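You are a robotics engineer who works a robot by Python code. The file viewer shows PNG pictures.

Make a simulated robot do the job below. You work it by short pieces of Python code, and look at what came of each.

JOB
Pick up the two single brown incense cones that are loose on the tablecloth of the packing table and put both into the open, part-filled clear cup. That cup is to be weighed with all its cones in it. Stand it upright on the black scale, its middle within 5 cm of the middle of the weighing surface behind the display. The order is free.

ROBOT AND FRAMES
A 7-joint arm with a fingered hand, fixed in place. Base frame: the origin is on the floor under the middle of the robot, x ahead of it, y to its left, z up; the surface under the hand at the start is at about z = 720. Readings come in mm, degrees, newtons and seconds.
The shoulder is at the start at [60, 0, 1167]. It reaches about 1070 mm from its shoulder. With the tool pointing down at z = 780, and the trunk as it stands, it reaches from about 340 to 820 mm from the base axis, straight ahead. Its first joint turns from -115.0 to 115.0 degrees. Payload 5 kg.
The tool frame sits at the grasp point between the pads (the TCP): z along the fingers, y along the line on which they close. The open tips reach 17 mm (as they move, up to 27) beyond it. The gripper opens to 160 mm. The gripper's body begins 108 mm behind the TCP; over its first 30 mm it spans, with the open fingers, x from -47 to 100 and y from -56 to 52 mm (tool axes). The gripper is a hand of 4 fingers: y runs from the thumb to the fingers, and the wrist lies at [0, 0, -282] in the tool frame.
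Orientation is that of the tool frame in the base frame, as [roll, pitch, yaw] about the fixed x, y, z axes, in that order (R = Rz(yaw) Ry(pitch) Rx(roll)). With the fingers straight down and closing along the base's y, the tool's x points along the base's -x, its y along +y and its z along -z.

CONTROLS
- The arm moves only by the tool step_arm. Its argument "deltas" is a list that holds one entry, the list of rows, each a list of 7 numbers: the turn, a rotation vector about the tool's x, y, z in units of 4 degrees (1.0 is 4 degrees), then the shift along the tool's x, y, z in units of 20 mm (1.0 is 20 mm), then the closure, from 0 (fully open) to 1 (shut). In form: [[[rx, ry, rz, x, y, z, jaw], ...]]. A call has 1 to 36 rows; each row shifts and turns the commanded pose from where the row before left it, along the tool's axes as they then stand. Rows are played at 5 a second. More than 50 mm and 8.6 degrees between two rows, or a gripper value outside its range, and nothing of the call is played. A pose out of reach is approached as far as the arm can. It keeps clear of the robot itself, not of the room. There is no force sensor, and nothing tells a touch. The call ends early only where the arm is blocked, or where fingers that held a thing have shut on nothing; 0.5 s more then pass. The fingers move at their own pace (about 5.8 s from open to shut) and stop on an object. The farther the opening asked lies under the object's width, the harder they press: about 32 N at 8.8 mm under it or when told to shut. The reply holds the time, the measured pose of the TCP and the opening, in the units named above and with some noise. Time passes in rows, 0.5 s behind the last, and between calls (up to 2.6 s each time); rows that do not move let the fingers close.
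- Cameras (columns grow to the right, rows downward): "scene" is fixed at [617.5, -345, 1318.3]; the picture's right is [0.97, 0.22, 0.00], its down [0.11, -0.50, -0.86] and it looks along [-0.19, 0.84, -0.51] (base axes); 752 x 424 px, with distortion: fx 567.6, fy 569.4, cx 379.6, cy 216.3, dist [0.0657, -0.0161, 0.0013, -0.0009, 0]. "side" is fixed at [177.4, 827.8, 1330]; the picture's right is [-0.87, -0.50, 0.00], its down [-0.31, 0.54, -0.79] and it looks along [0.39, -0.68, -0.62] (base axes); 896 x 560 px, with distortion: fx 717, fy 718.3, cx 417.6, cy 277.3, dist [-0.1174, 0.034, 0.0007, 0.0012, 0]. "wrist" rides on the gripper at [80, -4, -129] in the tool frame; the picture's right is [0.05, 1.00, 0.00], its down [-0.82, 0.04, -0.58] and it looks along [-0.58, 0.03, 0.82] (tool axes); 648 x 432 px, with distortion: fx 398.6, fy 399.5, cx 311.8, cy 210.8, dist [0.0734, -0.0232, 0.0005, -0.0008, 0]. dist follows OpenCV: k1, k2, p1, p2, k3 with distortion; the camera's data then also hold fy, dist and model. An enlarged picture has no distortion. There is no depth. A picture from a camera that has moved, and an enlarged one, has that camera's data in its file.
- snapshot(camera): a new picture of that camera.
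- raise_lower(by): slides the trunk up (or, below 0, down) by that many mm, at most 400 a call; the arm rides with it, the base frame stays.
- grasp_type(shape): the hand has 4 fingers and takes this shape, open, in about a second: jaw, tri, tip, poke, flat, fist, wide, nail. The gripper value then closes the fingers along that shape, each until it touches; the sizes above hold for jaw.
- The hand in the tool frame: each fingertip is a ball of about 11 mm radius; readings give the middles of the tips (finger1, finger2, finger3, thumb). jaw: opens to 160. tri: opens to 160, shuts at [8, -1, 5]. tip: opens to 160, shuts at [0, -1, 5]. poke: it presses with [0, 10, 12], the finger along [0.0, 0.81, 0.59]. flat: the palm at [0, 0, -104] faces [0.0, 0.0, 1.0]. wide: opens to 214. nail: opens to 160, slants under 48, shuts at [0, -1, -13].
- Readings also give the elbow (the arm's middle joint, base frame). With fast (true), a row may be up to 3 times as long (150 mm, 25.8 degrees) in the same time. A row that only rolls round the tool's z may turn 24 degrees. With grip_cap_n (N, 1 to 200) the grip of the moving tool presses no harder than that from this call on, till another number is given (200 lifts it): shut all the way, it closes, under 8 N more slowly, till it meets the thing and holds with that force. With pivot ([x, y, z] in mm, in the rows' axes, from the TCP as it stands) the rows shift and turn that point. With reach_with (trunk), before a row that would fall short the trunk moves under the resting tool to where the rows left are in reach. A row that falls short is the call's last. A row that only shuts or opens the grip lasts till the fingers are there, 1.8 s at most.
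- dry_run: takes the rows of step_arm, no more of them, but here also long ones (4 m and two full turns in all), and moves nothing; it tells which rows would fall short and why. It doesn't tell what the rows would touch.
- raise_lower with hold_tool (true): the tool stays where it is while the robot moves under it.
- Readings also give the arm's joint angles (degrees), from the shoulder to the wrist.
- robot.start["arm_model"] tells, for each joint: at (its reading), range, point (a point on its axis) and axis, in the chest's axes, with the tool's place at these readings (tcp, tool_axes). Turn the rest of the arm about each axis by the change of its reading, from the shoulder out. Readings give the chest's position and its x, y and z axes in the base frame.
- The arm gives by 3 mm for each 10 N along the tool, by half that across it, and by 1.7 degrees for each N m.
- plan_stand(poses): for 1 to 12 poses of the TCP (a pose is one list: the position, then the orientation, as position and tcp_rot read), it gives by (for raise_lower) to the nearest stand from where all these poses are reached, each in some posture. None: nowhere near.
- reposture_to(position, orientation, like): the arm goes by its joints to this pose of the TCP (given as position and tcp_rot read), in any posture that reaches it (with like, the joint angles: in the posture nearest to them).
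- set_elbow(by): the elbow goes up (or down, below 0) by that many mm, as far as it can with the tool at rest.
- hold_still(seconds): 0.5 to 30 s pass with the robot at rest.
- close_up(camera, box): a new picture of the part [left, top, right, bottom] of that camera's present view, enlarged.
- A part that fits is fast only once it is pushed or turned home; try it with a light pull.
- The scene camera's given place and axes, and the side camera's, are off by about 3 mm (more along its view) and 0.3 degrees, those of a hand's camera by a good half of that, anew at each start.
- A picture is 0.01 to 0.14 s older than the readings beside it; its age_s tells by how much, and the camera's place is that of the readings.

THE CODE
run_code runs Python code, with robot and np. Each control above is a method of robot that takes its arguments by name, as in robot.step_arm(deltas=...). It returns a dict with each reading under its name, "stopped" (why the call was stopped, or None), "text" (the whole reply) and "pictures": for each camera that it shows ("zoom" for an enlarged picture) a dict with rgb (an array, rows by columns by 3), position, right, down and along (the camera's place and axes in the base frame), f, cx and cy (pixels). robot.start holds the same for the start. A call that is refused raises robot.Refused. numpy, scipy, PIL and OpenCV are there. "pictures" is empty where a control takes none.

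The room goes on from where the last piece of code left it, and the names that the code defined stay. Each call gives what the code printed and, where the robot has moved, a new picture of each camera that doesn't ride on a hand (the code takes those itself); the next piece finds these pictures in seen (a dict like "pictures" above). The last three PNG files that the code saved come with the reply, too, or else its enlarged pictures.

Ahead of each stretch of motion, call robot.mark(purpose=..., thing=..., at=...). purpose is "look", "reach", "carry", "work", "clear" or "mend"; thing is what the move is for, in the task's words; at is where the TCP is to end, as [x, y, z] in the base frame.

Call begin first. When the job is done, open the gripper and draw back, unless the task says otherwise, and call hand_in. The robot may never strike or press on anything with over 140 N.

Request:
begin()

```text
The code runs in /workdir/runs/start0.
time_s: 0.0
position: [515.8, 306.1, 961.0]
tcp_rot: [-180.0, 0.0, 179.9]
finger_gap: 159.8
shape: jaw
fingertips: [[30.2, 89.9, 7.3], [-0.1, 89.9, 7.0], [-29.9, 90.2, 7.6], [0.2, -91.7, 4.0]]
joint angles: [-31.6, 30.9, 2.8, 101.5, -16.7, 55.7, -69.5]
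elbow: [256.6, 124.0, 1480.5]
trunk travel left (down, up): [-776.0, 214.0]
chest position: [-0.1, 0.3, 1166.3]
chest axes: [[1.0, 0.0004, -0.0001], [-0.0004, 1.0, -0.0002], [0.0001, 0.0002, 1.0]]
at 0 s; pictures: scene, side
```

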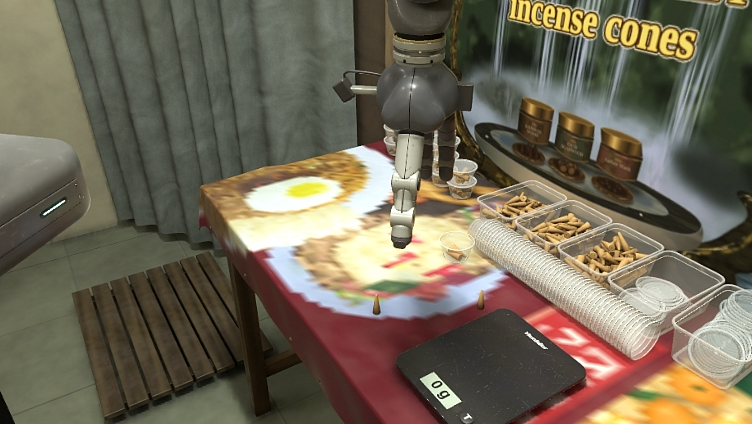

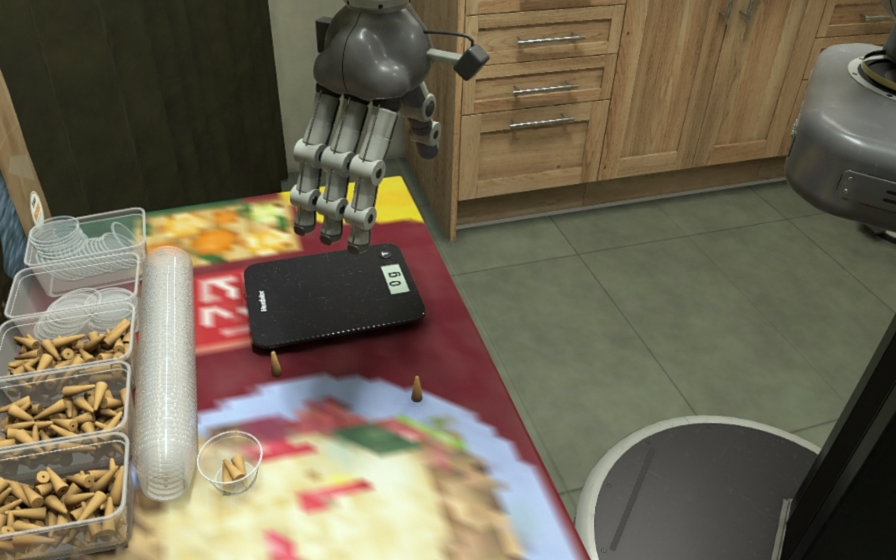

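```python
import numpy as np, cv2
from PIL import Image
print(robot.start.keys())
print(robot.start['arm_model'])
for k,v in robot.start['pictures'].items():
    print(k,{a:b for a,b in v.items() if a!='rgb'})
def save(p,name):
    Image.fromarray(np.asarray(p['rgb']).astype(np.uint8)).save(name)
Z={}
def zoom(cam,box,name):
    r=robot.close_up(camera=cam,box=box)
    p=r['pictures']['zoom']; Z[name]=p; save(p,name+'.png')
    print(name,p['rgb'].shape,{a:b for a,b in p.items() if a!='rgb'})
    return p
zoom('scene',[350,210,530,330],'s1')
zoom('side',[180,330,450,510],'d1')
r=robot.snapshot(camera='wrist'); Z['w0']=r['pictures']['wrist']; save(Z['w0'],'w0.png'); print({a:b for a,b in Z['w0'].items() if a!='rgb'})
print(r.keys())
```

```text
dict_keys(['stopped', 'text', 'time_s', 'position', 'tcp_rot', 'finger_gap', 'shape', 'fingertips', 'joint angles', 'elbow', 'trunk travel left (down, up)', 'chest position', 'chest axes', 'pictures', 'arm_model'])
{'at': [-31.63, 30.87, 2.77, 101.47, -16.69, 55.66, -69.54], 'range': [[-112.0, 112.0], [-18.0, 155.0], [-147.0, 147.0], [2.0, 147.0], [-164.0, 164.0], [-164.0, 164.0], [-172.0, 172.0]], 'point': [[59.9, -0.2, -99.9], [59.9, -0.2, 0.1], [110.6, 31.0, 99.7], [256.8, 123.2, 311.9], [355.2, 191.3, 256.5], [516.6, 305.5, 76.6], [516.6, 305.6, 6.6]], 'axis': [[0.0001, 0.0002, -1.0], [-0.5244, 0.8515, 0.0001], [0.4368, 0.2689, 0.8584], [-0.559, 0.8288, 0.0249], [0.6038, 0.4274, -0.6729], [-0.303, 0.8114, -0.4998], [0.0001, 0.0005, -1.0]], 'slides': [False, False, False, False, False, False, False], 'tcp': [516.6, 305.7, -205.1], 'tool_axes': [[-1.0, -0.0004, -0.0001], [-0.0004, 1.0, 0.0005], [0.0001, 0.0005, -1.0]]}
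scene {'position': array([ 617.5, -345. , 1318.3]), 'right': array([0.9745, 0.2244, 0.    ]), 'down': array([ 0.1141, -0.4954, -0.8612]), 'along': array([-0.1933,  0.8392, -0.5083]), 'f': 567.6, 'cx': 379.6, 'cy': 216.3, 'fy': 569.4, 'dist': array([ 0.0657, -0.0161,  0.0013, -0.0009,  0.    ]), 'model': 'radial', 'age_s': 0.077}
wrist {'position': array([ 438. ,  302.2, 1090.1]), 'right': array([-5.180e-02,  9.986e-01, -5.000e-04]), 'down': array([0.816 , 0.0426, 0.5764]), 'along': array([ 0.5757,  0.0295, -0.8171]), 'f': 398.6, 'cx': 311.8, 'cy': 210.8, 'fy': 399.5, 'dist': array([ 0.0734, -0.0232,  0.0005, -0.0008,  0.    ]), 'model': 'radial', 'age_s': 0.048}
side {'position': array([ 177.4,  827.8, 1330. ]), 'right': array([-0.8683, -0.496 ,  0.    ]), 'down': array([-0.3068,  0.5371, -0.7857]), 'along': array([ 0.3897, -0.6823, -0.6185]), 'f': 717.0, 'cx': 417.6, 'cy': 277.3, 'fy': 718.3, 'dist': array([-0.1174,  0.034 ,  0.0007,  0.0012,  0.    ]), 'model': 'radial', 'age_s': 0.097}
s1 (421, 752, 3) {'position': array([ 617.5, -345. , 1318.3]), 'right': array([0.9745, 0.2244, 0.    ]), 'down': array([ 0.1141, -0.4954, -0.8612]), 'along': array([-0.1933,  0.8392, -0.5083]), 'f': 2002.4, 'cx': 163.8, 'cy': 22.0, 'age_s': 0.077}
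d1 (563, 896, 3) {'position': array([ 177.4,  827.8, 1330. ]), 'right': array([-0.8683, -0.496 ,  0.    ]), 'down': array([-0.3068,  0.5371, -0.7857]), 'along': array([ 0.3897, -0.6823, -0.6185]), 'f': 2176.1, 'cx': 768.4, 'cy': -159.8, 'age_s': 0.097}
{'position': array([ 438. ,  302.2, 1090.1]), 'right': array([-5.180e-02,  9.986e-01, -5.000e-04]), 'down': array([0.816 , 0.0426, 0.5764]), 'along': array([ 0.5757,  0.0295, -0.8171]), 'f': 398.6, 'cx': 311.8, 'cy': 210.8, 'fy': 399.5, 'dist': array([ 0.0734, -0.0232,  0.0005, -0.0008,  0.    ]), 'model': 'radial', 'age_s': 0.048}
dict_keys(['stopped', 'text', 'taken', 'pictures'])
at 0 s; pictures: s1.png, d1.png, w0.png
```

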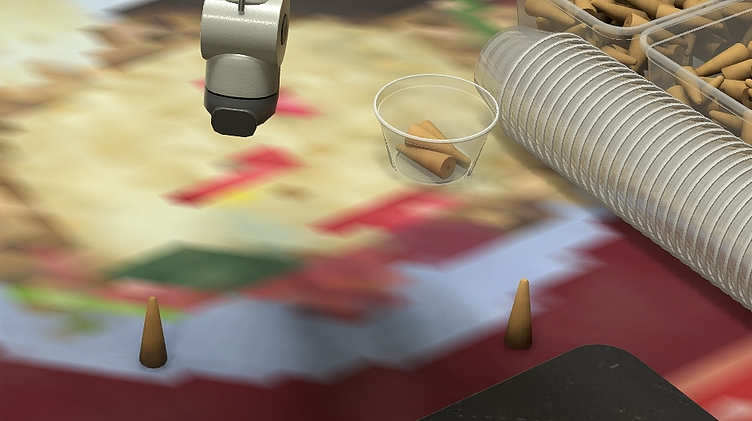

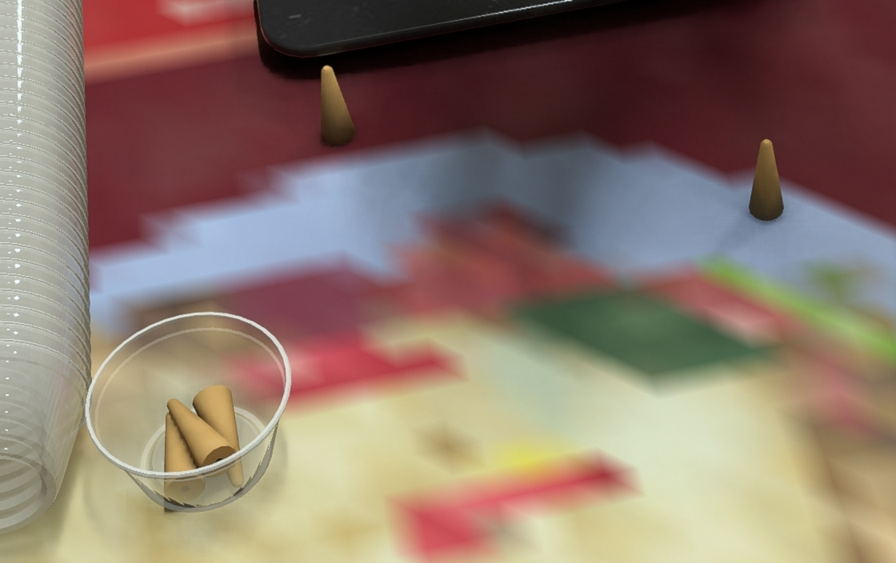

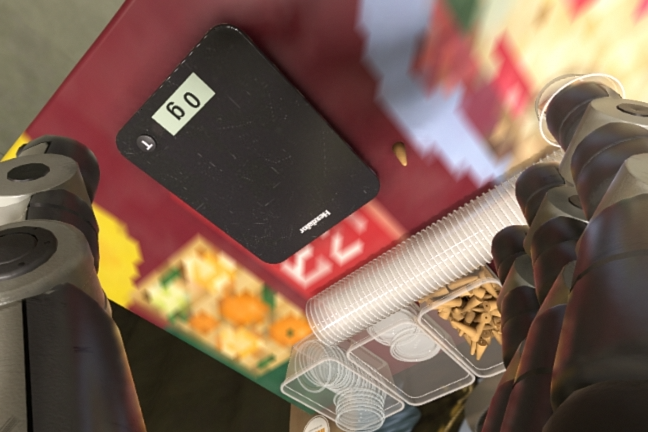

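```python
def ray(p,uv):
    u,v=uv
    if 'dist' in p and p.get('dist') is not None:
        K=np.array([[p['f'],0,p['cx']],[0,p.get('fy',p['f']),p['cy']],[0,0,1]])
        x,y=cv2.undistortPoints(np.array([[[u,v]]],float),K,np.array(p['dist'],float))[0,0]
    else:
        x=(u-p['cx'])/p['f']; y=(v-p['cy'])/p['f']
    d=np.array(p['along'])+x*np.array(p['right'])+y*np.array(p['down'])
    return np.array(p['position'],float),d/np.linalg.norm(d)
def tri(*obs):
    A=np.zeros((3,3));b=np.zeros(3);rs=[ray(p,uv) for p,uv in obs]
    for o,d in rs:
        M=np.eye(3)-np.outer(d,d);A+=M;b+=M@o
    X=np.linalg.solve(A,b)
    return X.round(1),[round(float(np.linalg.norm(np.cross(X-o,d))),1) for o,d in rs]
def onz(p,uv,z):
    o,d=ray(p,uv); return (o+d*(z-o[2])/d[2]).round(1)
def proj(p,X):
    X=np.atleast_2d(np.array(X,float))-np.array(p['position'])
    c=np.stack([X@np.array(p['right']),X@np.array(p['down']),X@np.array(p['along'])],1)
    K=np.array([[p['f'],0,p['cx']],[0,p.get('fy',p['f']),p['cy']],[0,0,1]])
    d=np.array(p['dist'],float) if p.get('dist') is not None else np.zeros(5)
    return cv2.projectPoints(c,np.zeros(3),np.zeros(3),K,d)[0][:,0]
print('A tip',tri((Z['s1'],(152.5,296)),(Z['d1'],(767,139))))
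print('A base',tri((Z['s1'],(153,359)),(Z['d1'],(766.5,208))))
print('B tip',tri((Z['s1'],(524.5,279)),(Z['d1'],(326.5,66))))
print('B base',tri((Z['s1'],(518.5,341)),(Z['d1'],(338,134))))
print('cup rim',tri((Z['s1'],(436.5,107.5)),(Z['d1'],(189,394))))
print('cup base',tri((Z['s1'],(431,162)),(Z['d1'],(205,460))))
zoom('scene',[420,215,500,275],'s2')
zoom('side',[170,415,290,505],'d2')
zoom('scene',[380,295,610,424],'s3')
```

```text
A tip (array([452.8, 346.9, 755.7]), [0.1, 0.1])
A base (array([452.9, 347.2, 719.1]), [0.1, 0.1])
B tip (array([615. , 396.7, 756.1]), [0.3, 0.3])
B base (array([615.2, 396.9, 719.8]), [0.1, 0.1])
cup rim (array([560. , 536. , 752.6]), [0.3, 0.3])
cup base (array([559.6, 536.5, 718.1]), [0.6, 0.6])
s2 (421, 752, 3) {'position': array([ 617.5, -345. , 1318.3]), 'right': array([0.9745, 0.2244, 0.    ]), 'down': array([ 0.1141, -0.4954, -0.8612]), 'along': array([-0.1933,  0.8392, -0.5083]), 'f': 3996.6, 'cx': -189.1, 'cy': 9.1, 'age_s': 0.077}
d2 (563, 896, 3) {'position': array([ 177.4,  827.8, 1330. ]), 'right': array([-0.8683, -0.496 ,  0.    ]), 'down': array([-0.3068,  0.5371, -0.7857]), 'along': array([ 0.3897, -0.6823, -0.6185]), 'f': 4266.2, 'cx': 1587.6, 'cy': -824.3, 'age_s': 0.097}
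s3 (421, 752, 3) {'position': array([ 617.5, -345. , 1318.3]), 'right': array([0.9745, 0.2244, 0.    ]), 'down': array([ 0.1141, -0.4954, -0.8612]), 'along': array([-0.1933,  0.8392, -0.5083]), 'f': 1872.0, 'cx': -0.7, 'cy': -255.7, 'age_s': 0.077}
at 0 s; pictures: s2.png, d2.png, s3.png
```

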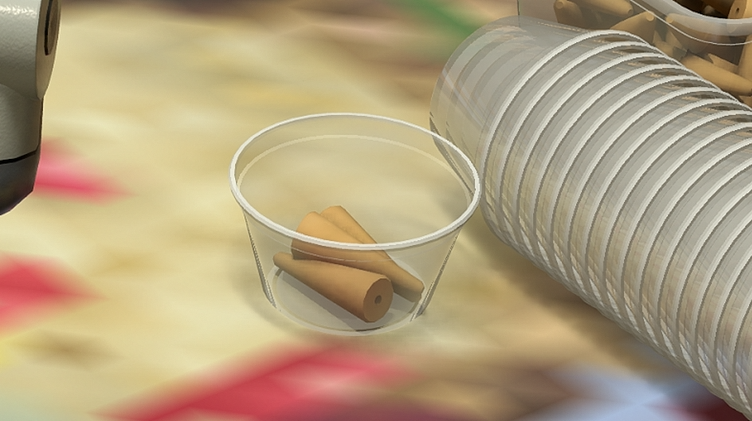

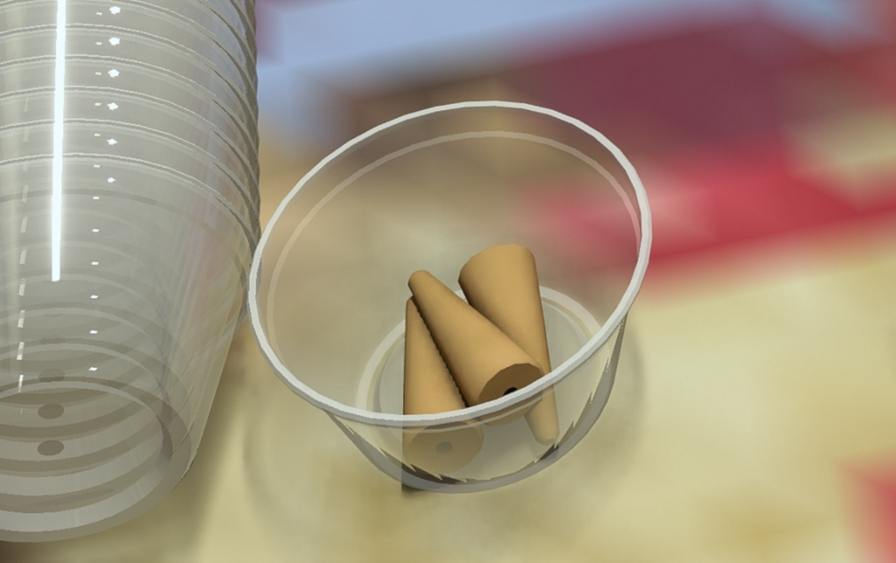

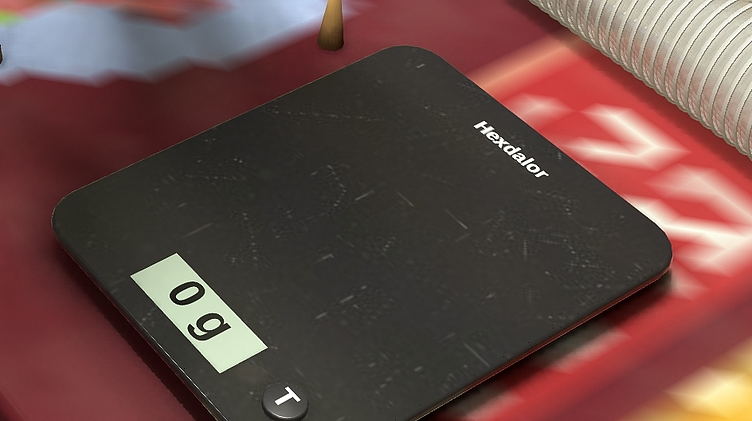

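```python
zoom('side',[230,230,440,360],'d3')
zoom('side',[270,60,500,270],'d4')
zoom('scene',[330,100,480,260],'s4')
for uv in [(230,180),(481,188),(350,113),(360,249)]: print('rim s',onz(Z['s2'],uv,752.6))
for uv in [(248,300),(652,225),(490,101),(400,424)]: print('rim d',onz(Z['d2'],uv,752.6))
for uv in [(269,295),(425,297),(350,336)]: print('base s',onz(Z['s2'],uv,719.5))
print(onz(Z['s1'],(139,359),719.5),onz(Z['s1'],(167,359),719.5))
```

```text
d3 (563, 896, 3) {'position': array([ 177.4,  827.8, 1330. ]), 'right': array([-0.8683, -0.496 ,  0.    ]), 'down': array([-0.3068,  0.5371, -0.7857]), 'along': array([ 0.3897, -0.6823, -0.6185]), 'f': 3030.1, 'cx': 801.1, 'cy': 206.1, 'age_s': 0.097}
d4 (563, 896, 3) {'position': array([ 177.4,  827.8, 1330. ]), 'right': array([-0.8683, -0.496 ,  0.    ]), 'down': array([-0.3068,  0.5371, -0.7857]), 'along': array([ 0.3897, -0.6823, -0.6185]), 'f': 1892.4, 'cx': 536.1, 'cy': 582.4, 'age_s': 0.097}
s4 (421, 752, 3) {'position': array([ 617.5, -345. , 1318.3]), 'right': array([0.9745, 0.2244, 0.    ]), 'down': array([ 0.1141, -0.4954, -0.8612]), 'along': array([-0.1933,  0.8392, -0.5083]), 'f': 1499.0, 'cx': 309.0, 'cy': 305.6, 'age_s': 0.077}
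rim s [528.  528.3 752.6]
rim s [591.8 539.1 752.6]
rim s [554.7 568.1 752.6]
rim s [564.4 503.9 752.6]
rim d [584.1 558.5 752.6]
rim d [536.4 513.8 752.6]
rim d [577.4 507.1 752.6]
rim d [546.  564.4 752.6]
base s [540.3 526.5 719.5]
base s [580.4 534.8 719.5]
base s [563.2 512.7 719.5]
[446.8 345.3 719.5] [459.3 348.2 719.5]
at 0 s; pictures: d3.png, d4.png, s4.png
```

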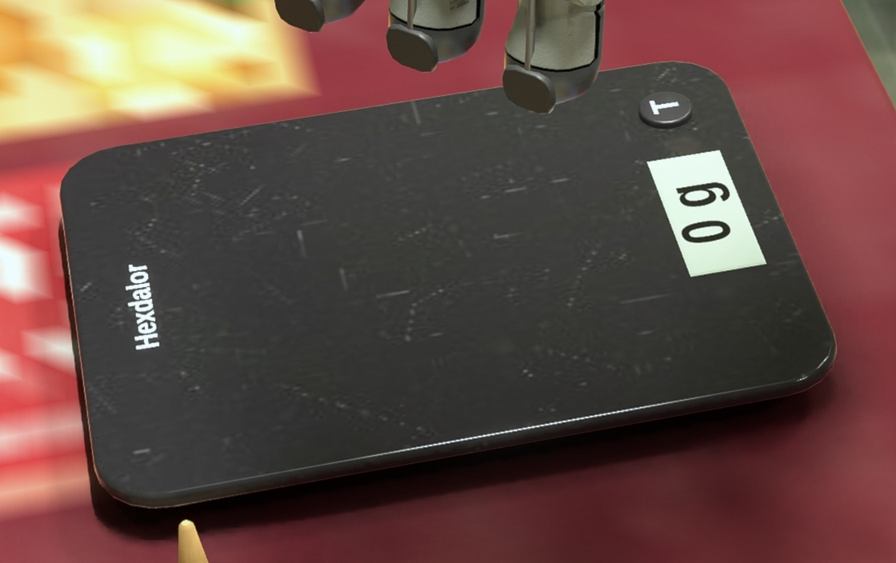

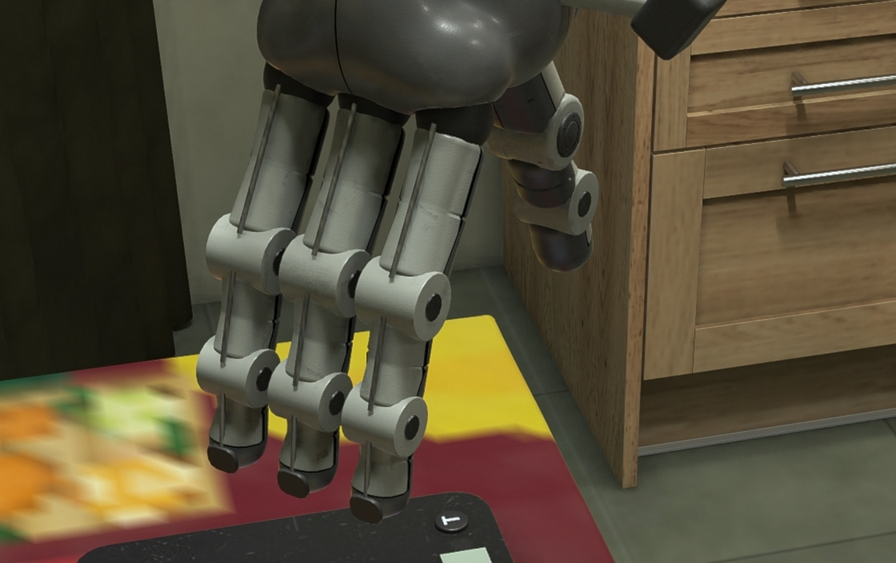

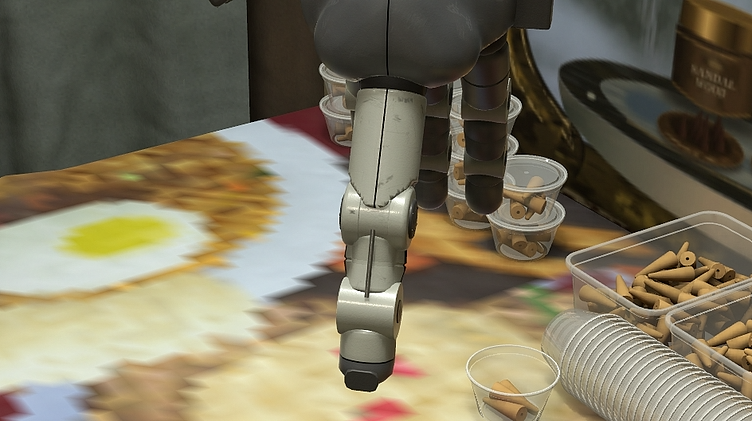

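```python
s3,d3=Z['s3'],Z['d3']
for a,b in [((130,275),(766,264)),((177,253),(692,276)),((268,347),(647,161)),((220,373),(720,150)),((286,397),(664,106))]:
    print(tri((s3,a),(d3,b)))
zt=739
for uv in [(56,157),(713,55),(847,378),(98,512)]: print(onz(d3,uv,zt))
P=robot.start['pictures']
def topmap(p,z,x0=350,x1=850,y0=100,y1=750,s=1.4):
    xs=np.arange(x0,x1,1/s); ys=np.arange(y1,y0,-1/s)
    X,Y=np.meshgrid(xs,ys)
    uv=proj(p,np.stack([X.ravel(),Y.ravel(),np.full(X.size,z)],1)).reshape(X.shape+(2,)).astype(np.float32)
    im=cv2.remap(np.asarray(p['rgb']).astype(np.uint8),uv[...,0],uv[...,1],cv2.INTER_CUBIC)
    for x in range(x0,x1,50):
        cv2.line(im,(int((x-x0)*s),0),(int((x-x0)*s),im.shape[0]),(0,255,255),1); cv2.putText(im,str(x),(int((x-x0)*s),12),0,0.4,(255,255,255))
    for y in range(y0,y1,50):
        cv2.line(im,(0,int((y1-y)*s)),(im.shape[1],int((y1-y)*s)),(0,255,255),1); cv2.putText(im,str(y),(0,int((y1-y)*s)),0,0.4,(255,255,255))
    return im
Image.fromarray(np.hstack([topmap(P['side'],752),topmap(P['scene'],752)])).save('map.png')
```

```text
(array([545.6, 205.5, 738.3]), [0.3, 0.3])
(array([562.6, 221.8, 738.3]), [0.5, 0.5])
(array([604.9, 179.9, 738.9]), [0.3, 0.3])
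(array([587.9, 163. , 738.6]), [0.5, 0.5])
(array([614.1, 154.8, 741.4]), [0.4, 0.4])
[770.8 272.6 739. ]
[616.3 119.1 739. ]
[497.5 240.1 739. ]
[651.9 393.3 739. ]
at 0 s; pictures: map.png
```

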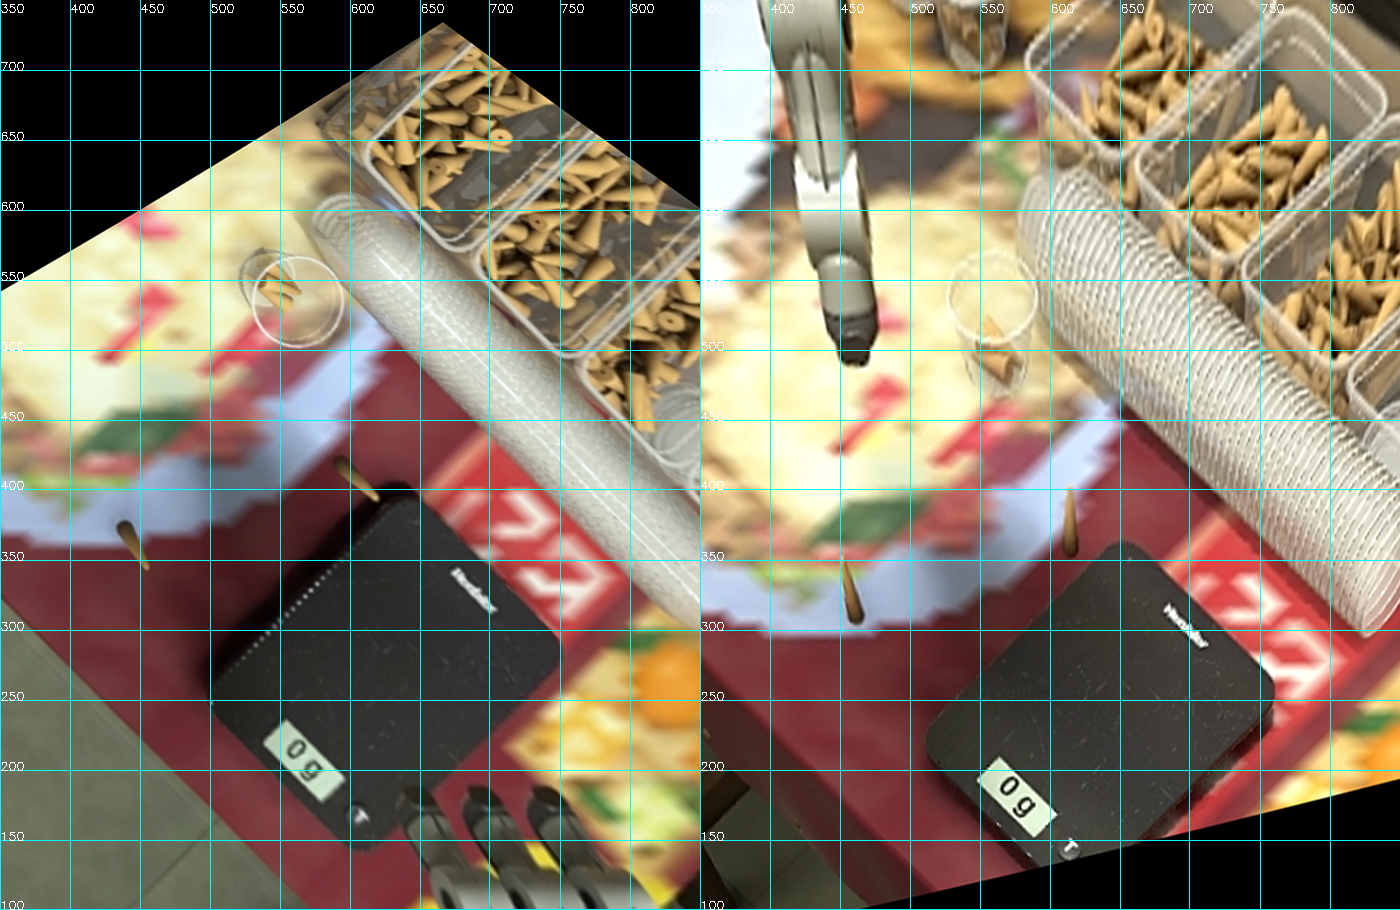

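```python
from scipy.spatial.transform import Rotation as Rot, Slerp
A=np.array([452.9,347.1,719.4]); B=np.array([615.1,396.8,719.6]); C=np.array([560.0,536.0,719.4])
robot.mark(purpose='reach',thing='first loose incense cone',at=[453,347,741])
def show(r):
    global last
    last=r
    for k in ['stopped','time_s','position','tcp_rot','finger_gap','shape','fingertips','joint angles','elbow','trunk travel left (down, up)']:
        print(k,r.get(k))
r=robot.grasp_type(shape='tip'); show(r); print(r['text'])
zoom('side',[240,60,500,290],'d4')
r=robot.snapshot(camera='wrist'); Z['w1']=r['pictures']['wrist']; save(Z['w1'],'w1.png')
```

```text
stopped None
time_s 0.9
position [516.0, 305.9, 961.0]
tcp_rot [-180.0, 0.0, 179.9]
finger_gap 159.8
shape tip
fingertips [[29.8, 124.0, -14.5], [-0.1, 89.9, 7.0], [-30.3, 124.0, -14.1], [-0.3, -93.2, 3.7]]
joint angles [-31.6, 30.9, 2.8, 101.5, -16.7, 55.7, -69.5]
elbow [259.2, 123.1, 1479.7]
trunk travel left (down, up) [-776.0, 214.0]
time_s: 0.9
position: [516.0, 305.9, 961.0]
tcp_rot: [-180.0, 0.0, 179.9]
finger_gap: 159.8
shape: tip
fingertips: [[29.8, 124.0, -14.5], [-0.1, 89.9, 7.0], [-30.3, 124.0, -14.1], [-0.3, -93.2, 3.7]]
joint angles: [-31.6, 30.9, 2.8, 101.5, -16.7, 55.7, -69.5]
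elbow: [259.2, 123.1, 1479.7]
trunk travel left (down, up): [-776.0, 214.0]
chest position: [-0.1, 0.3, 1166.3]
chest axes: [[1.0, -0.0001, -0.0001], [0.0001, 1.0, -0.0002], [0.0001, 0.0002, 1.0]]
d4 (563, 896, 3) {'position': array([ 177.4,  827.8, 1330. ]), 'right': array([-0.8683, -0.496 ,  0.    ]), 'down': array([-0.3068,  0.5371, -0.7857]), 'along': array([ 0.3897, -0.6823, -0.6185]), 'f': 1726.4, 'cx': 565.7, 'cy': 532.4, 'age_s': 0.065}
at 1 s; pictures: scene, side, d4.png, w1.png
```

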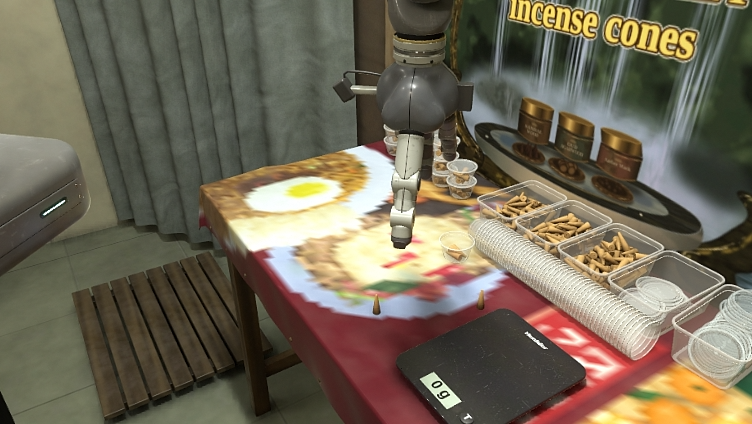

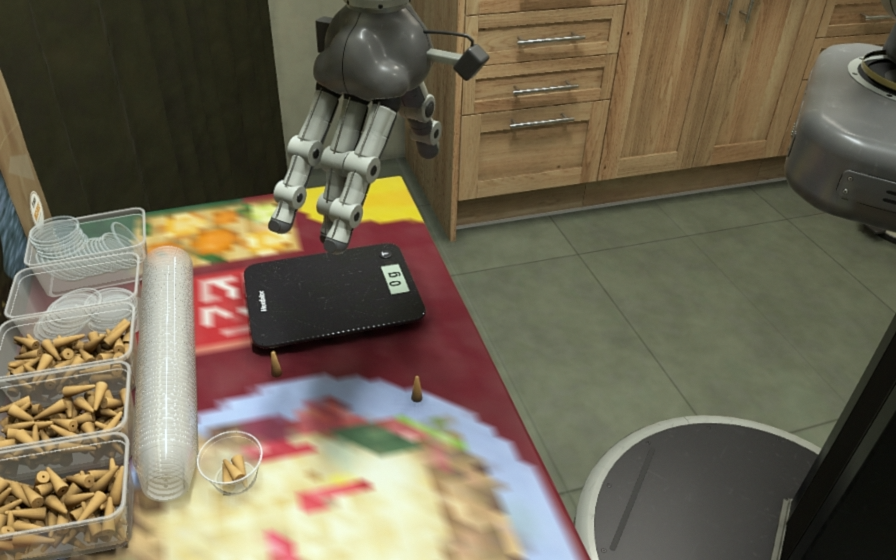

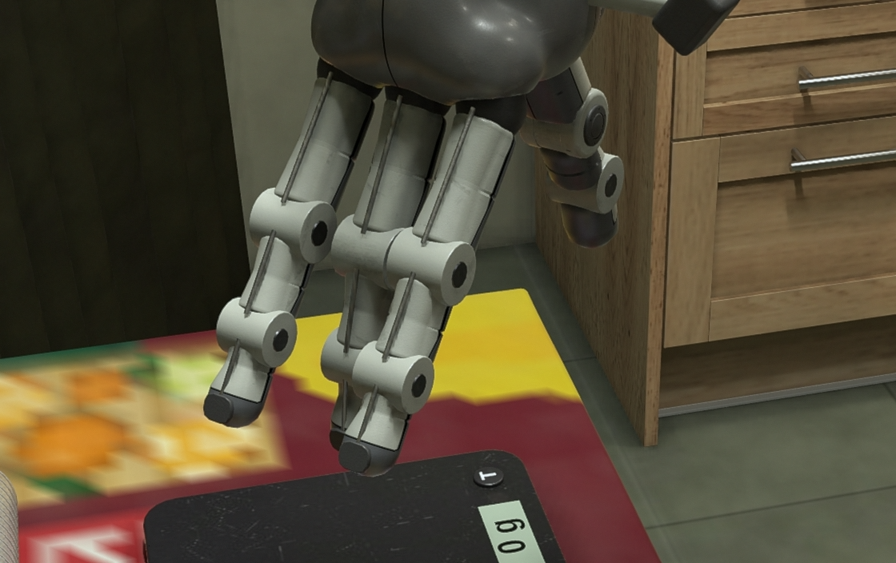

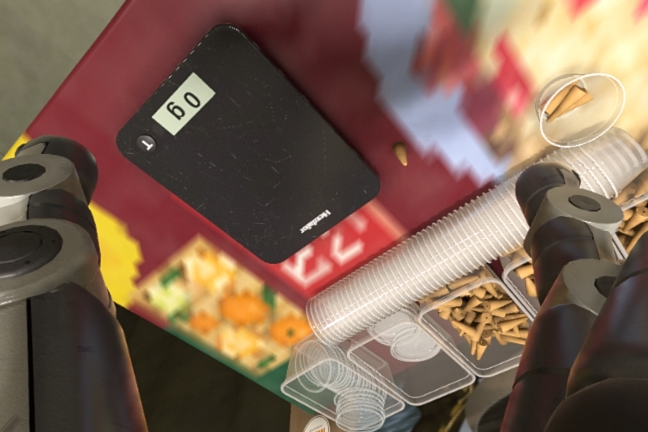

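```python
def Rdir(th):
    t=np.radians(th); y=np.array([np.cos(t),np.sin(t),0]); z=np.array([0,0,-1.]); x=np.cross(y,z)
    return Rot.from_matrix(np.stack([x,y,z],1))
def rpy(R): return list(R.as_euler('xyz',degrees=True))
def pose(r): return np.array(r['position'],float),Rot.from_euler('xyz',r['tcp_rot'],degrees=True)
def rows_from(p0,R0,seq):
    rows=[]
    for p,R,j in seq:
        rv=(R0.inv()*R).as_rotvec(degrees=True)/4; d=R0.inv().apply(np.array(p)-p0)/20
        rows.append([float(a) for a in (*rv,*d,j)]); p0,R0=np.array(p,float),R
    return rows
keys=[([453,347,741],120),([560,536,775],140),([615,397,741],185),([560,536,775],140),([560,536,745],135),([650,272,764],135)]
print(robot.plan_stand(poses=[list(p)+rpy(Rdir(t)) for p,t in keys])['text'])
p0,R0=pose(last)
print(robot.dry_run(deltas=[rows_from(p0,R0,[(p,Rdir(t),0.8) for p,t in keys])])['text'])
for th in (190,195,200,210):
    k2=keys[:2]+[([615,397,790],th),([615,397,741],th)]
    print(th,robot.dry_run(deltas=[rows_from(p0,R0,[(p,Rdir(t),0.8) for p,t in k2])])['text'])
zoom('wrist',[330,120,450,210],'w2')
zoom('wrist',[490,50,648,200],'w3')
zoom('scene',[450,275,550,335],'s5')
```

```text
by: -100.0
every row is in reach
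fingertips at the last pose, as now bent (base frame): [[542.0, 339.0, 779.0], [587.0, 336.0, 758.0], [584.0, 381.0, 779.0], [717.0, 207.0, 760.0]]
190 every row is in reach
fingertips at the last pose, as now bent (base frame): [[499.0, 346.0, 756.0], [527.0, 381.0, 735.0], [488.0, 405.0, 756.0], [707.0, 414.0, 738.0]]
195 every row is in reach
fingertips at the last pose, as now bent (base frame): [[504.0, 336.0, 755.0], [529.0, 374.0, 735.0], [488.0, 394.0, 756.0], [705.0, 422.0, 738.0]]
200 every row is in reach
fingertips at the last pose, as now bent (base frame): [[509.0, 326.0, 755.0], [531.0, 366.0, 735.0], [489.0, 383.0, 756.0], [703.0, 429.0, 738.0]]
210 every row is in reach
fingertips at the last pose, as now bent (base frame): [[523.0, 309.0, 755.0], [538.0, 352.0, 735.0], [493.0, 361.0, 756.0], [696.0, 444.0, 738.0]]
w2 (436, 648, 3) {'position': array([ 438.2,  302. , 1090.1]), 'right': array([-5.140e-02,  9.986e-01, -2.000e-04]), 'down': array([0.816 , 0.0421, 0.5764]), 'along': array([ 0.5757,  0.0294, -0.8171]), 'f': 1943.4, 'cx': -54.8, 'cy': 440.1, 'age_s': 0.049}
w3 (436, 648, 3) {'position': array([ 438.2,  302. , 1090.1]), 'right': array([-5.140e-02,  9.986e-01, -2.000e-04]), 'down': array([0.816 , 0.0421, 0.5764]), 'along': array([ 0.5757,  0.0294, -0.8171]), 'f': 1186.3, 'cx': -327.5, 'cy': 467.5, 'age_s': 0.049}
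s5 (421, 752, 3) {'position': array([ 617.5, -345. , 1318.3]), 'right': array([0.9745, 0.2244, 0.    ]), 'down': array([ 0.1141, -0.4954, -0.8612]), 'along': array([-0.1933,  0.8392, -0.5083]), 'f': 4002.0, 'cx': -468.7, 'cy': -409.8, 'age_s': 0.112}
at 1 s; pictures: scene, side, w2.png, w3.png, s5.png
```

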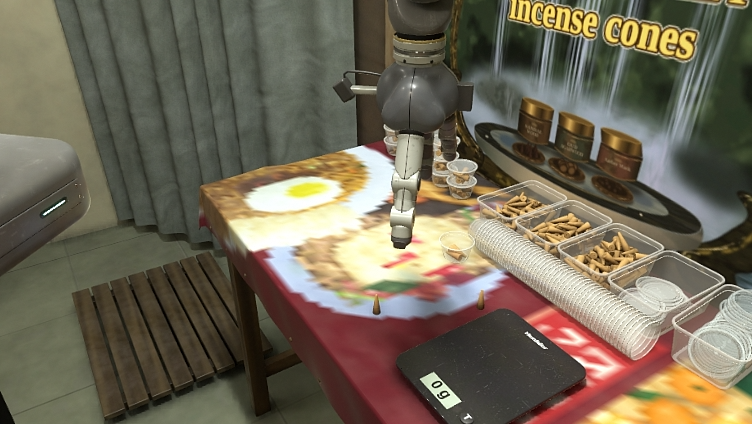

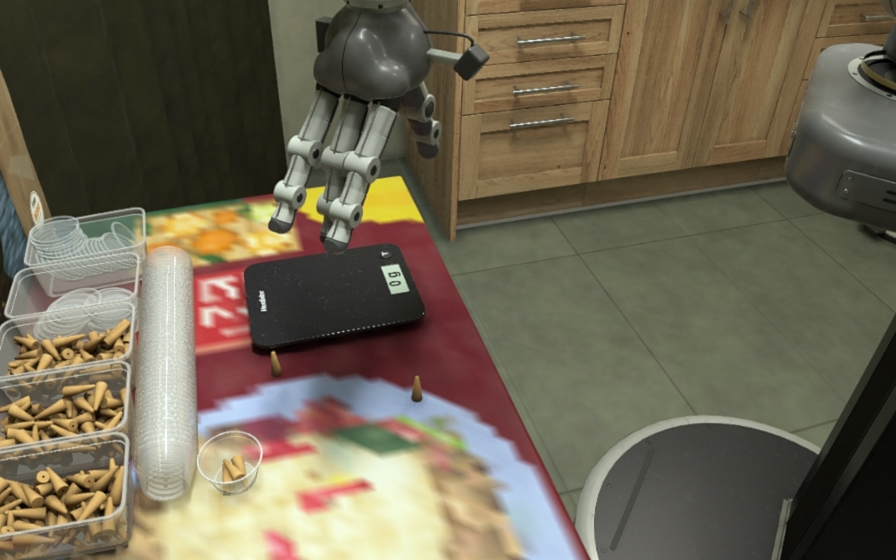

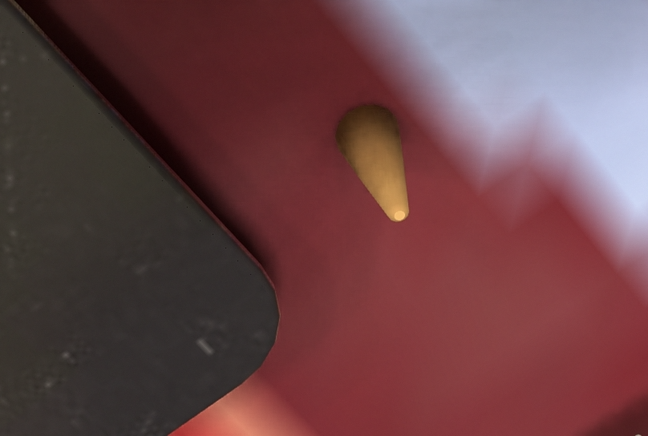

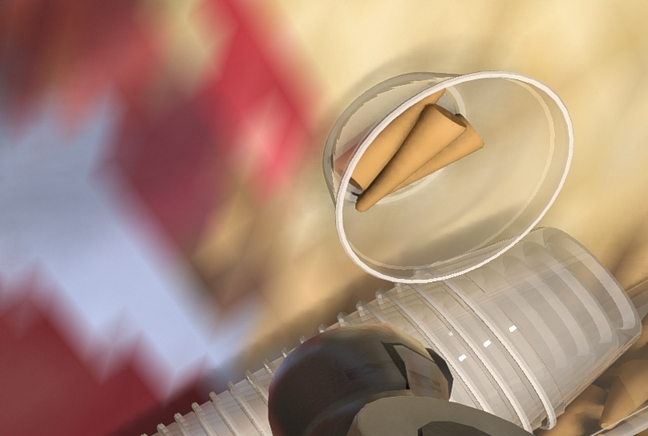

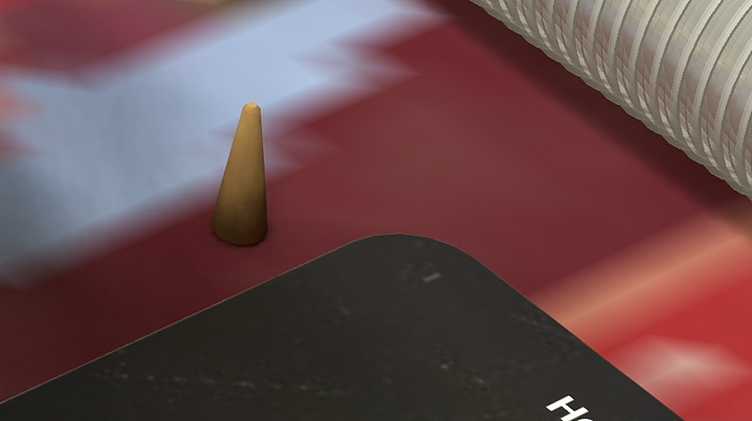

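```python
w2=Z['w2']
print('B tip w',onz(w2,(398.5,215.5),756),'base',onz(w2,(368,134),719.6))
print(tri((w2,(398.5,215.5)),(Z['s5'],(251.5,104)),(Z['d1'],(326.5,67))))
for uv in [(20,0),(150,147),(250,252),(272,282),(280,318),(270,352),(245,382),(170,435)]: print(onz(w2,uv,737))
print()
for uv in [(0,404),(200,311),(350,242),(400,234),(450,243),(480,260),(680,419)]: print(onz(Z['s5'],uv,738))
for uv in [(335,215),(574,135),(490,70),(410,284)]: print('rim',onz(Z['w3'],uv,752.6), np.linalg.norm(onz(Z['w3'],uv,752.6)[:2]-C[:2]))
from scipy.interpolate import CubicSpline
from math import comb
def bez(P,n,ease=True):
    P=np.array(P,float); k=len(P)-1; t=np.linspace(0,1,600)
    c=sum(comb(k,i)*((1-t)**(k-i)*t**i)[:,None]*P[i] for i in range(k+1))
    s=np.r_[0,np.cumsum(np.linalg.norm(np.diff(c,axis=0),axis=1))]; s/=s[-1]
    u=np.arange(1,n+1)/n
    e=(1-np.cos(np.pi*u))/2 if ease else u
    return np.stack([np.interp(e,s,c[:,i]) for i in range(3)],1),e
def plan(ctrl,th,n,jaw):
    p0,R0=pose(last)
    pts,e=bez([p0]+list(ctrl),n)
    Rs=Slerp([0,1],Rot.concatenate([R0,Rdir(th)]))(np.clip(e,0,1))
    js=np.broadcast_to(jaw,(n,))
    return rows_from(p0,R0,[(pts[i],Rs[i],js[i]) for i in range(n)])
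def tips(r):
    p,R=pose(r); return (p+R.apply(np.array(r['fingertips']))).round(1)
n=23
rows=plan([[A[0],A[1],900],[A[0],A[1],790]],125,n,np.minimum(0.83,np.arange(1,n+1)*0.045))
print(robot.dry_run(deltas=[rows])['text'])
```

```text
B tip w [615.7 399.3 756. ] base [616.1 399.9 719.6]
(array([614.8, 397.9, 756.2]), [1.4, 1.1, 0.6])
[583.1 323.7 737. ]
[612.9 352.1 737. ]
[635.9 375.6 737. ]
[642.8 381.2 737. ]
[651.5 384.3 737. ]
[660.2 383.4 737. ]
[668.2 379.1 737. ]
[683.  364.5 737. ]

[570.  304.3 738. ]
[608.8 343.8 738. ]
[639.5 374.8 738. ]
[650.3 380.1 738. ]
[661.3 379.4 738. ]
[668. 375. 738.]
[710.5 331.9 738. ]
rim [572.2 509.6 752.6] 29.082640870457414
rim [544.4 569.7 752.6] 37.135562470494555
rim [527.3 537.  752.6] 32.71528694662486
rim [593.7 541.7 752.6] 34.178648305630865
every row is in reach
fingertips at the last pose, as now bent (base frame): [[358.0, 431.0, 804.0], [402.0, 421.0, 783.0], [407.0, 466.0, 804.0], [507.0, 271.0, 786.0]]
at 1 s; pictures: scene, side
```

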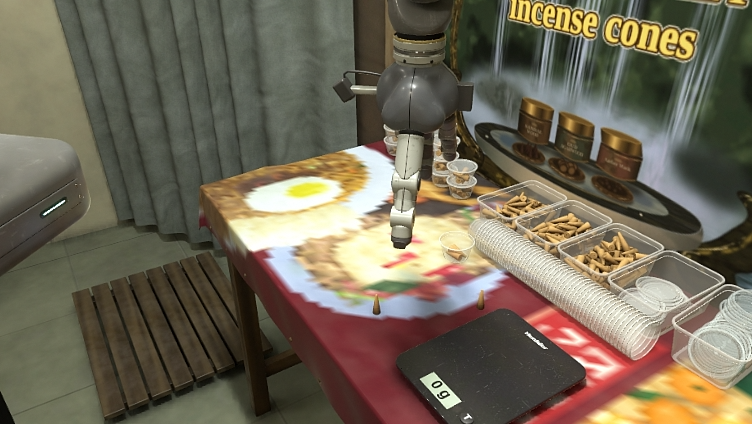

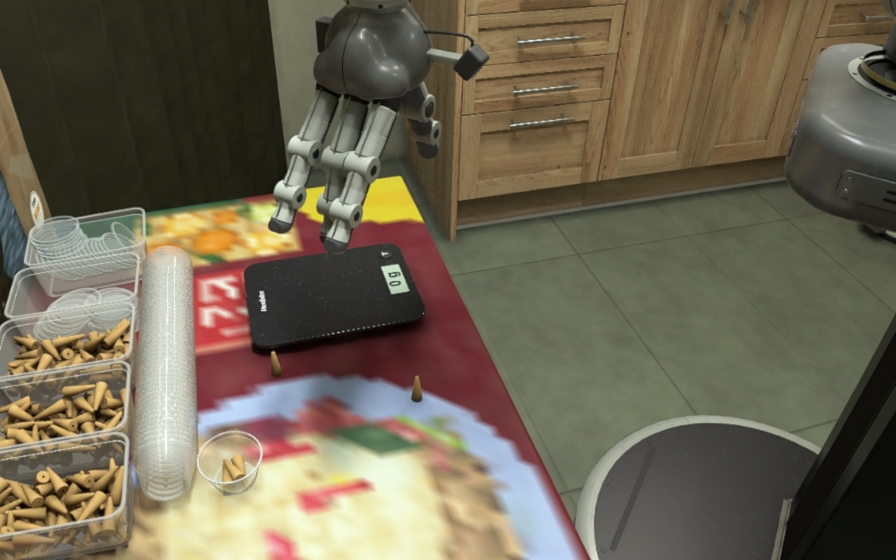

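```python
robot.mark(purpose='reach',thing='first loose incense cone',at=[453,347,741])
r=robot.step_arm(deltas=[rows]); show(r); print(tips(r))
def zoomat(cam,X,w,name):
    if cam=='wrist':
        p=robot.snapshot(camera='wrist')['pictures']['wrist']; Z[name+'_full']=p
    else: p=P[cam]
    H,W=p['rgb'].shape[:2]
    u,v=proj(p,X)[0]; h=w*H/W
    l=int(np.clip(u-w/2,0,W-w)); t=int(np.clip(v-h/2,0,H-h))
    return zoom(cam,[l,t,int(l+w),int(t+h)],name)
zoomat('scene',A+[0,0,45],130,'sA'); zoomat('side',A+[0,0,45],150,'dA'); zoomat('wrist',A+[0,0,45],240,'wA')
```

```text
stopped None
time_s 6.0
position [455.0, 346.4, 789.7]
tcp_rot [180.0, 0.1, -144.9]
finger_gap 28.1
shape tip
fingertips [[29.8, 124.0, -14.5], [-0.1, 24.0, 6.6], [-30.3, 124.0, -14.1], [-0.4, -26.1, 3.7]]
joint angles [-33.7, 47.2, 9.4, 105.8, -23.1, 32.4, -80.1]
elbow [314.0, 178.9, 1403.2]
trunk travel left (down, up) [-776.0, 214.0]
[[359.3 430.7 804.1]
 [441.3 366.1 783.1]
 [408.5 465.3 803.9]
 [470.3 325.3 786. ]]
sA (421, 752, 3) {'position': array([ 617.5, -345. , 1318.3]), 'right': array([0.9745, 0.2244, 0.    ]), 'down': array([ 0.1141, -0.4954, -0.8612]), 'along': array([-0.1933,  0.8392, -0.5083]), 'f': 3288.2, 'cx': 396.4, 'cy': -211.3, 'age_s': 0.085}
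dA (563, 896, 3) {'position': array([ 177.4,  827.8, 1330. ]), 'right': array([-0.8683, -0.496 ,  0.    ]), 'down': array([-0.3068,  0.5371, -0.7857]), 'along': array([ 0.3897, -0.6823, -0.6185]), 'f': 4259.4, 'cx': 457.7, 'cy': -267.5, 'age_s': 0.104}
wA (436, 648, 3) {'position': array([390.6, 297.4, 919.4]), 'right': array([-0.615 ,  0.7885,  0.0011]), 'down': array([0.6441, 0.5015, 0.5776]), 'along': array([ 0.4548,  0.3559, -0.8164]), 'f': 1083.3, 'cx': 320.5, 'cy': 370.7, 'age_s': 0.022}
at 6 s; pictures: scene, side, sA.png, dA.png, wA.png
```

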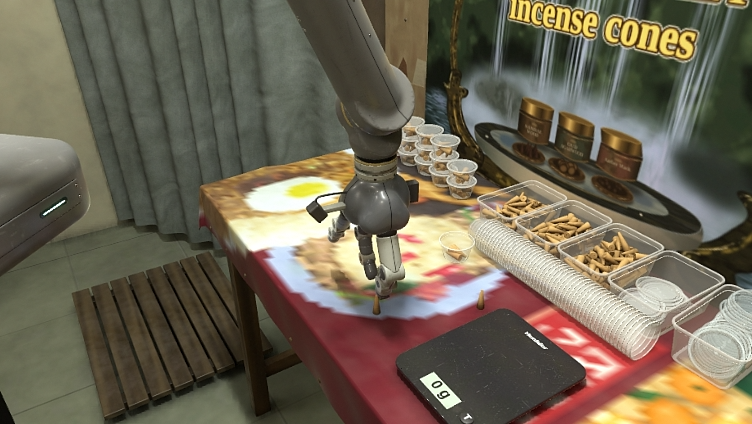

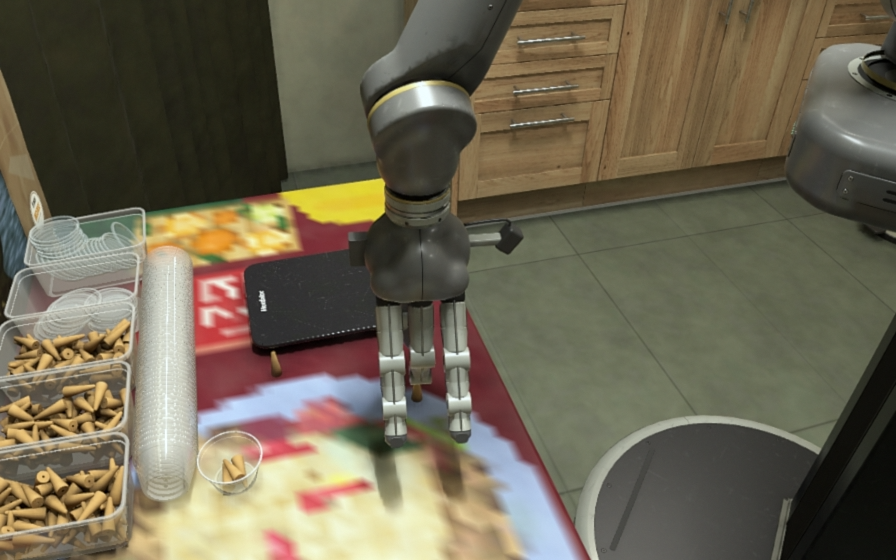

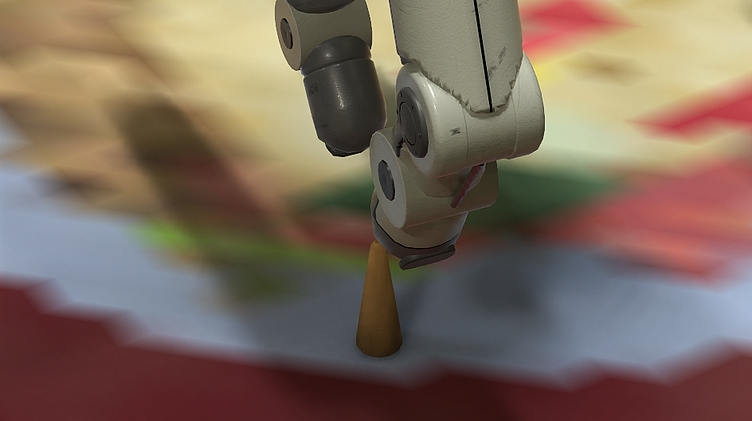

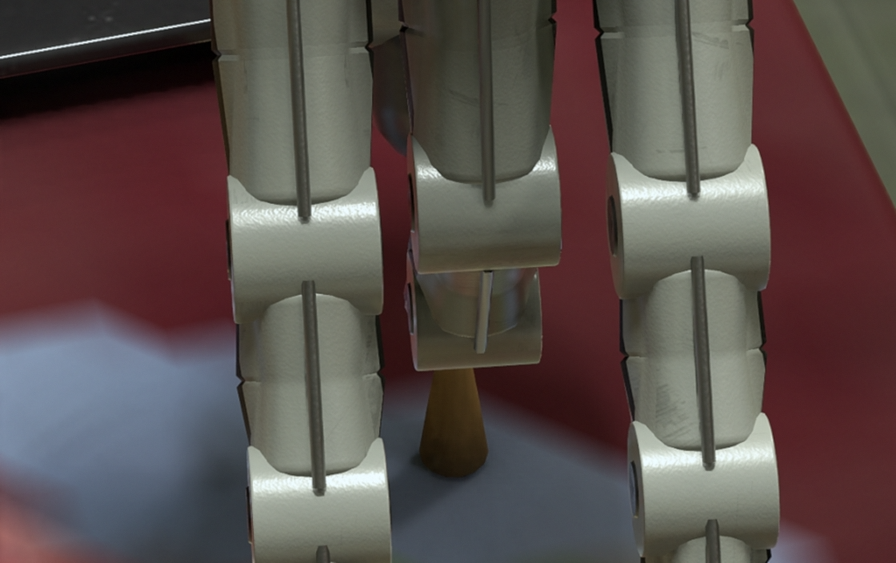

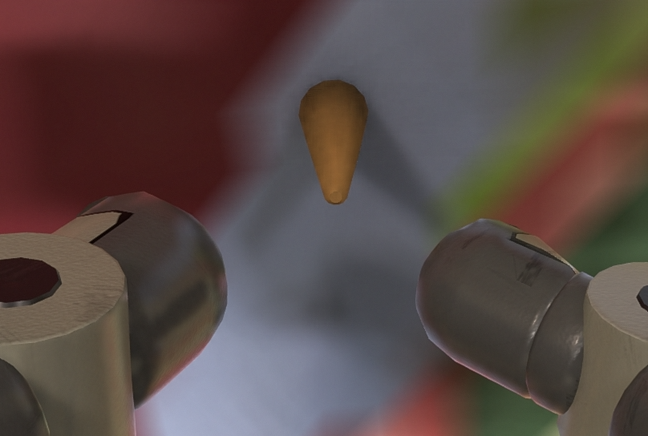

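```python
def overlay(name,r,extra=[],rad=(11,11,11,12)):
    p=Z[name]; im=np.asarray(p['rgb']).astype(np.float32); im=(255*(im/255)**0.7).astype(np.uint8).copy()
    for T,ra in zip(tips(r),rad):
        d=T-p['position']; d/=np.linalg.norm(d); a=np.cross(d,[0,0,1]); a/=np.linalg.norm(a); b=np.cross(d,a)
        t=np.linspace(0,2*np.pi,40)
        uv=proj(p,T+ra*(np.cos(t)[:,None]*a+np.sin(t)[:,None]*b))
        for q in uv: cv2.circle(im,tuple(int(round(x)) for x in q),1,(0,255,0),-1)
        cv2.drawMarker(im,tuple(int(round(x)) for x in proj(p,T)[0]),(0,255,0),0,10)
    for X in extra: cv2.drawMarker(im,tuple(int(round(x)) for x in proj(p,X)[0]),(0,255,255),0,10)
    Image.fromarray(im).save(name+'_o.png')
for nme in ('sA','dA','wA'): overlay(nme,last,[A,A+[0,0,36.5]])
print(onz(Z['wA'],(335.5,196),756),onz(Z['wA'],(333.5,112),719.5))
print(tri((Z['wA'],(335.5,196)),(Z['s1'],(152.5,297)),(Z['d1'],(767,140))))
print(onz(Z['wA'],(299,112),719.5),onz(Z['wA'],(368,112),719.5))
```

```text
[452.1 348.8 756. ] [452.1 348.8 719.5]
(array([452.5, 347.9, 755.4]), [1.0, 0.8, 0.7])
[456.2 343.6 719.5] [448.  354.1 719.5]
at 6 s; pictures: sA_o.png, dA_o.png, wA_o.png
```

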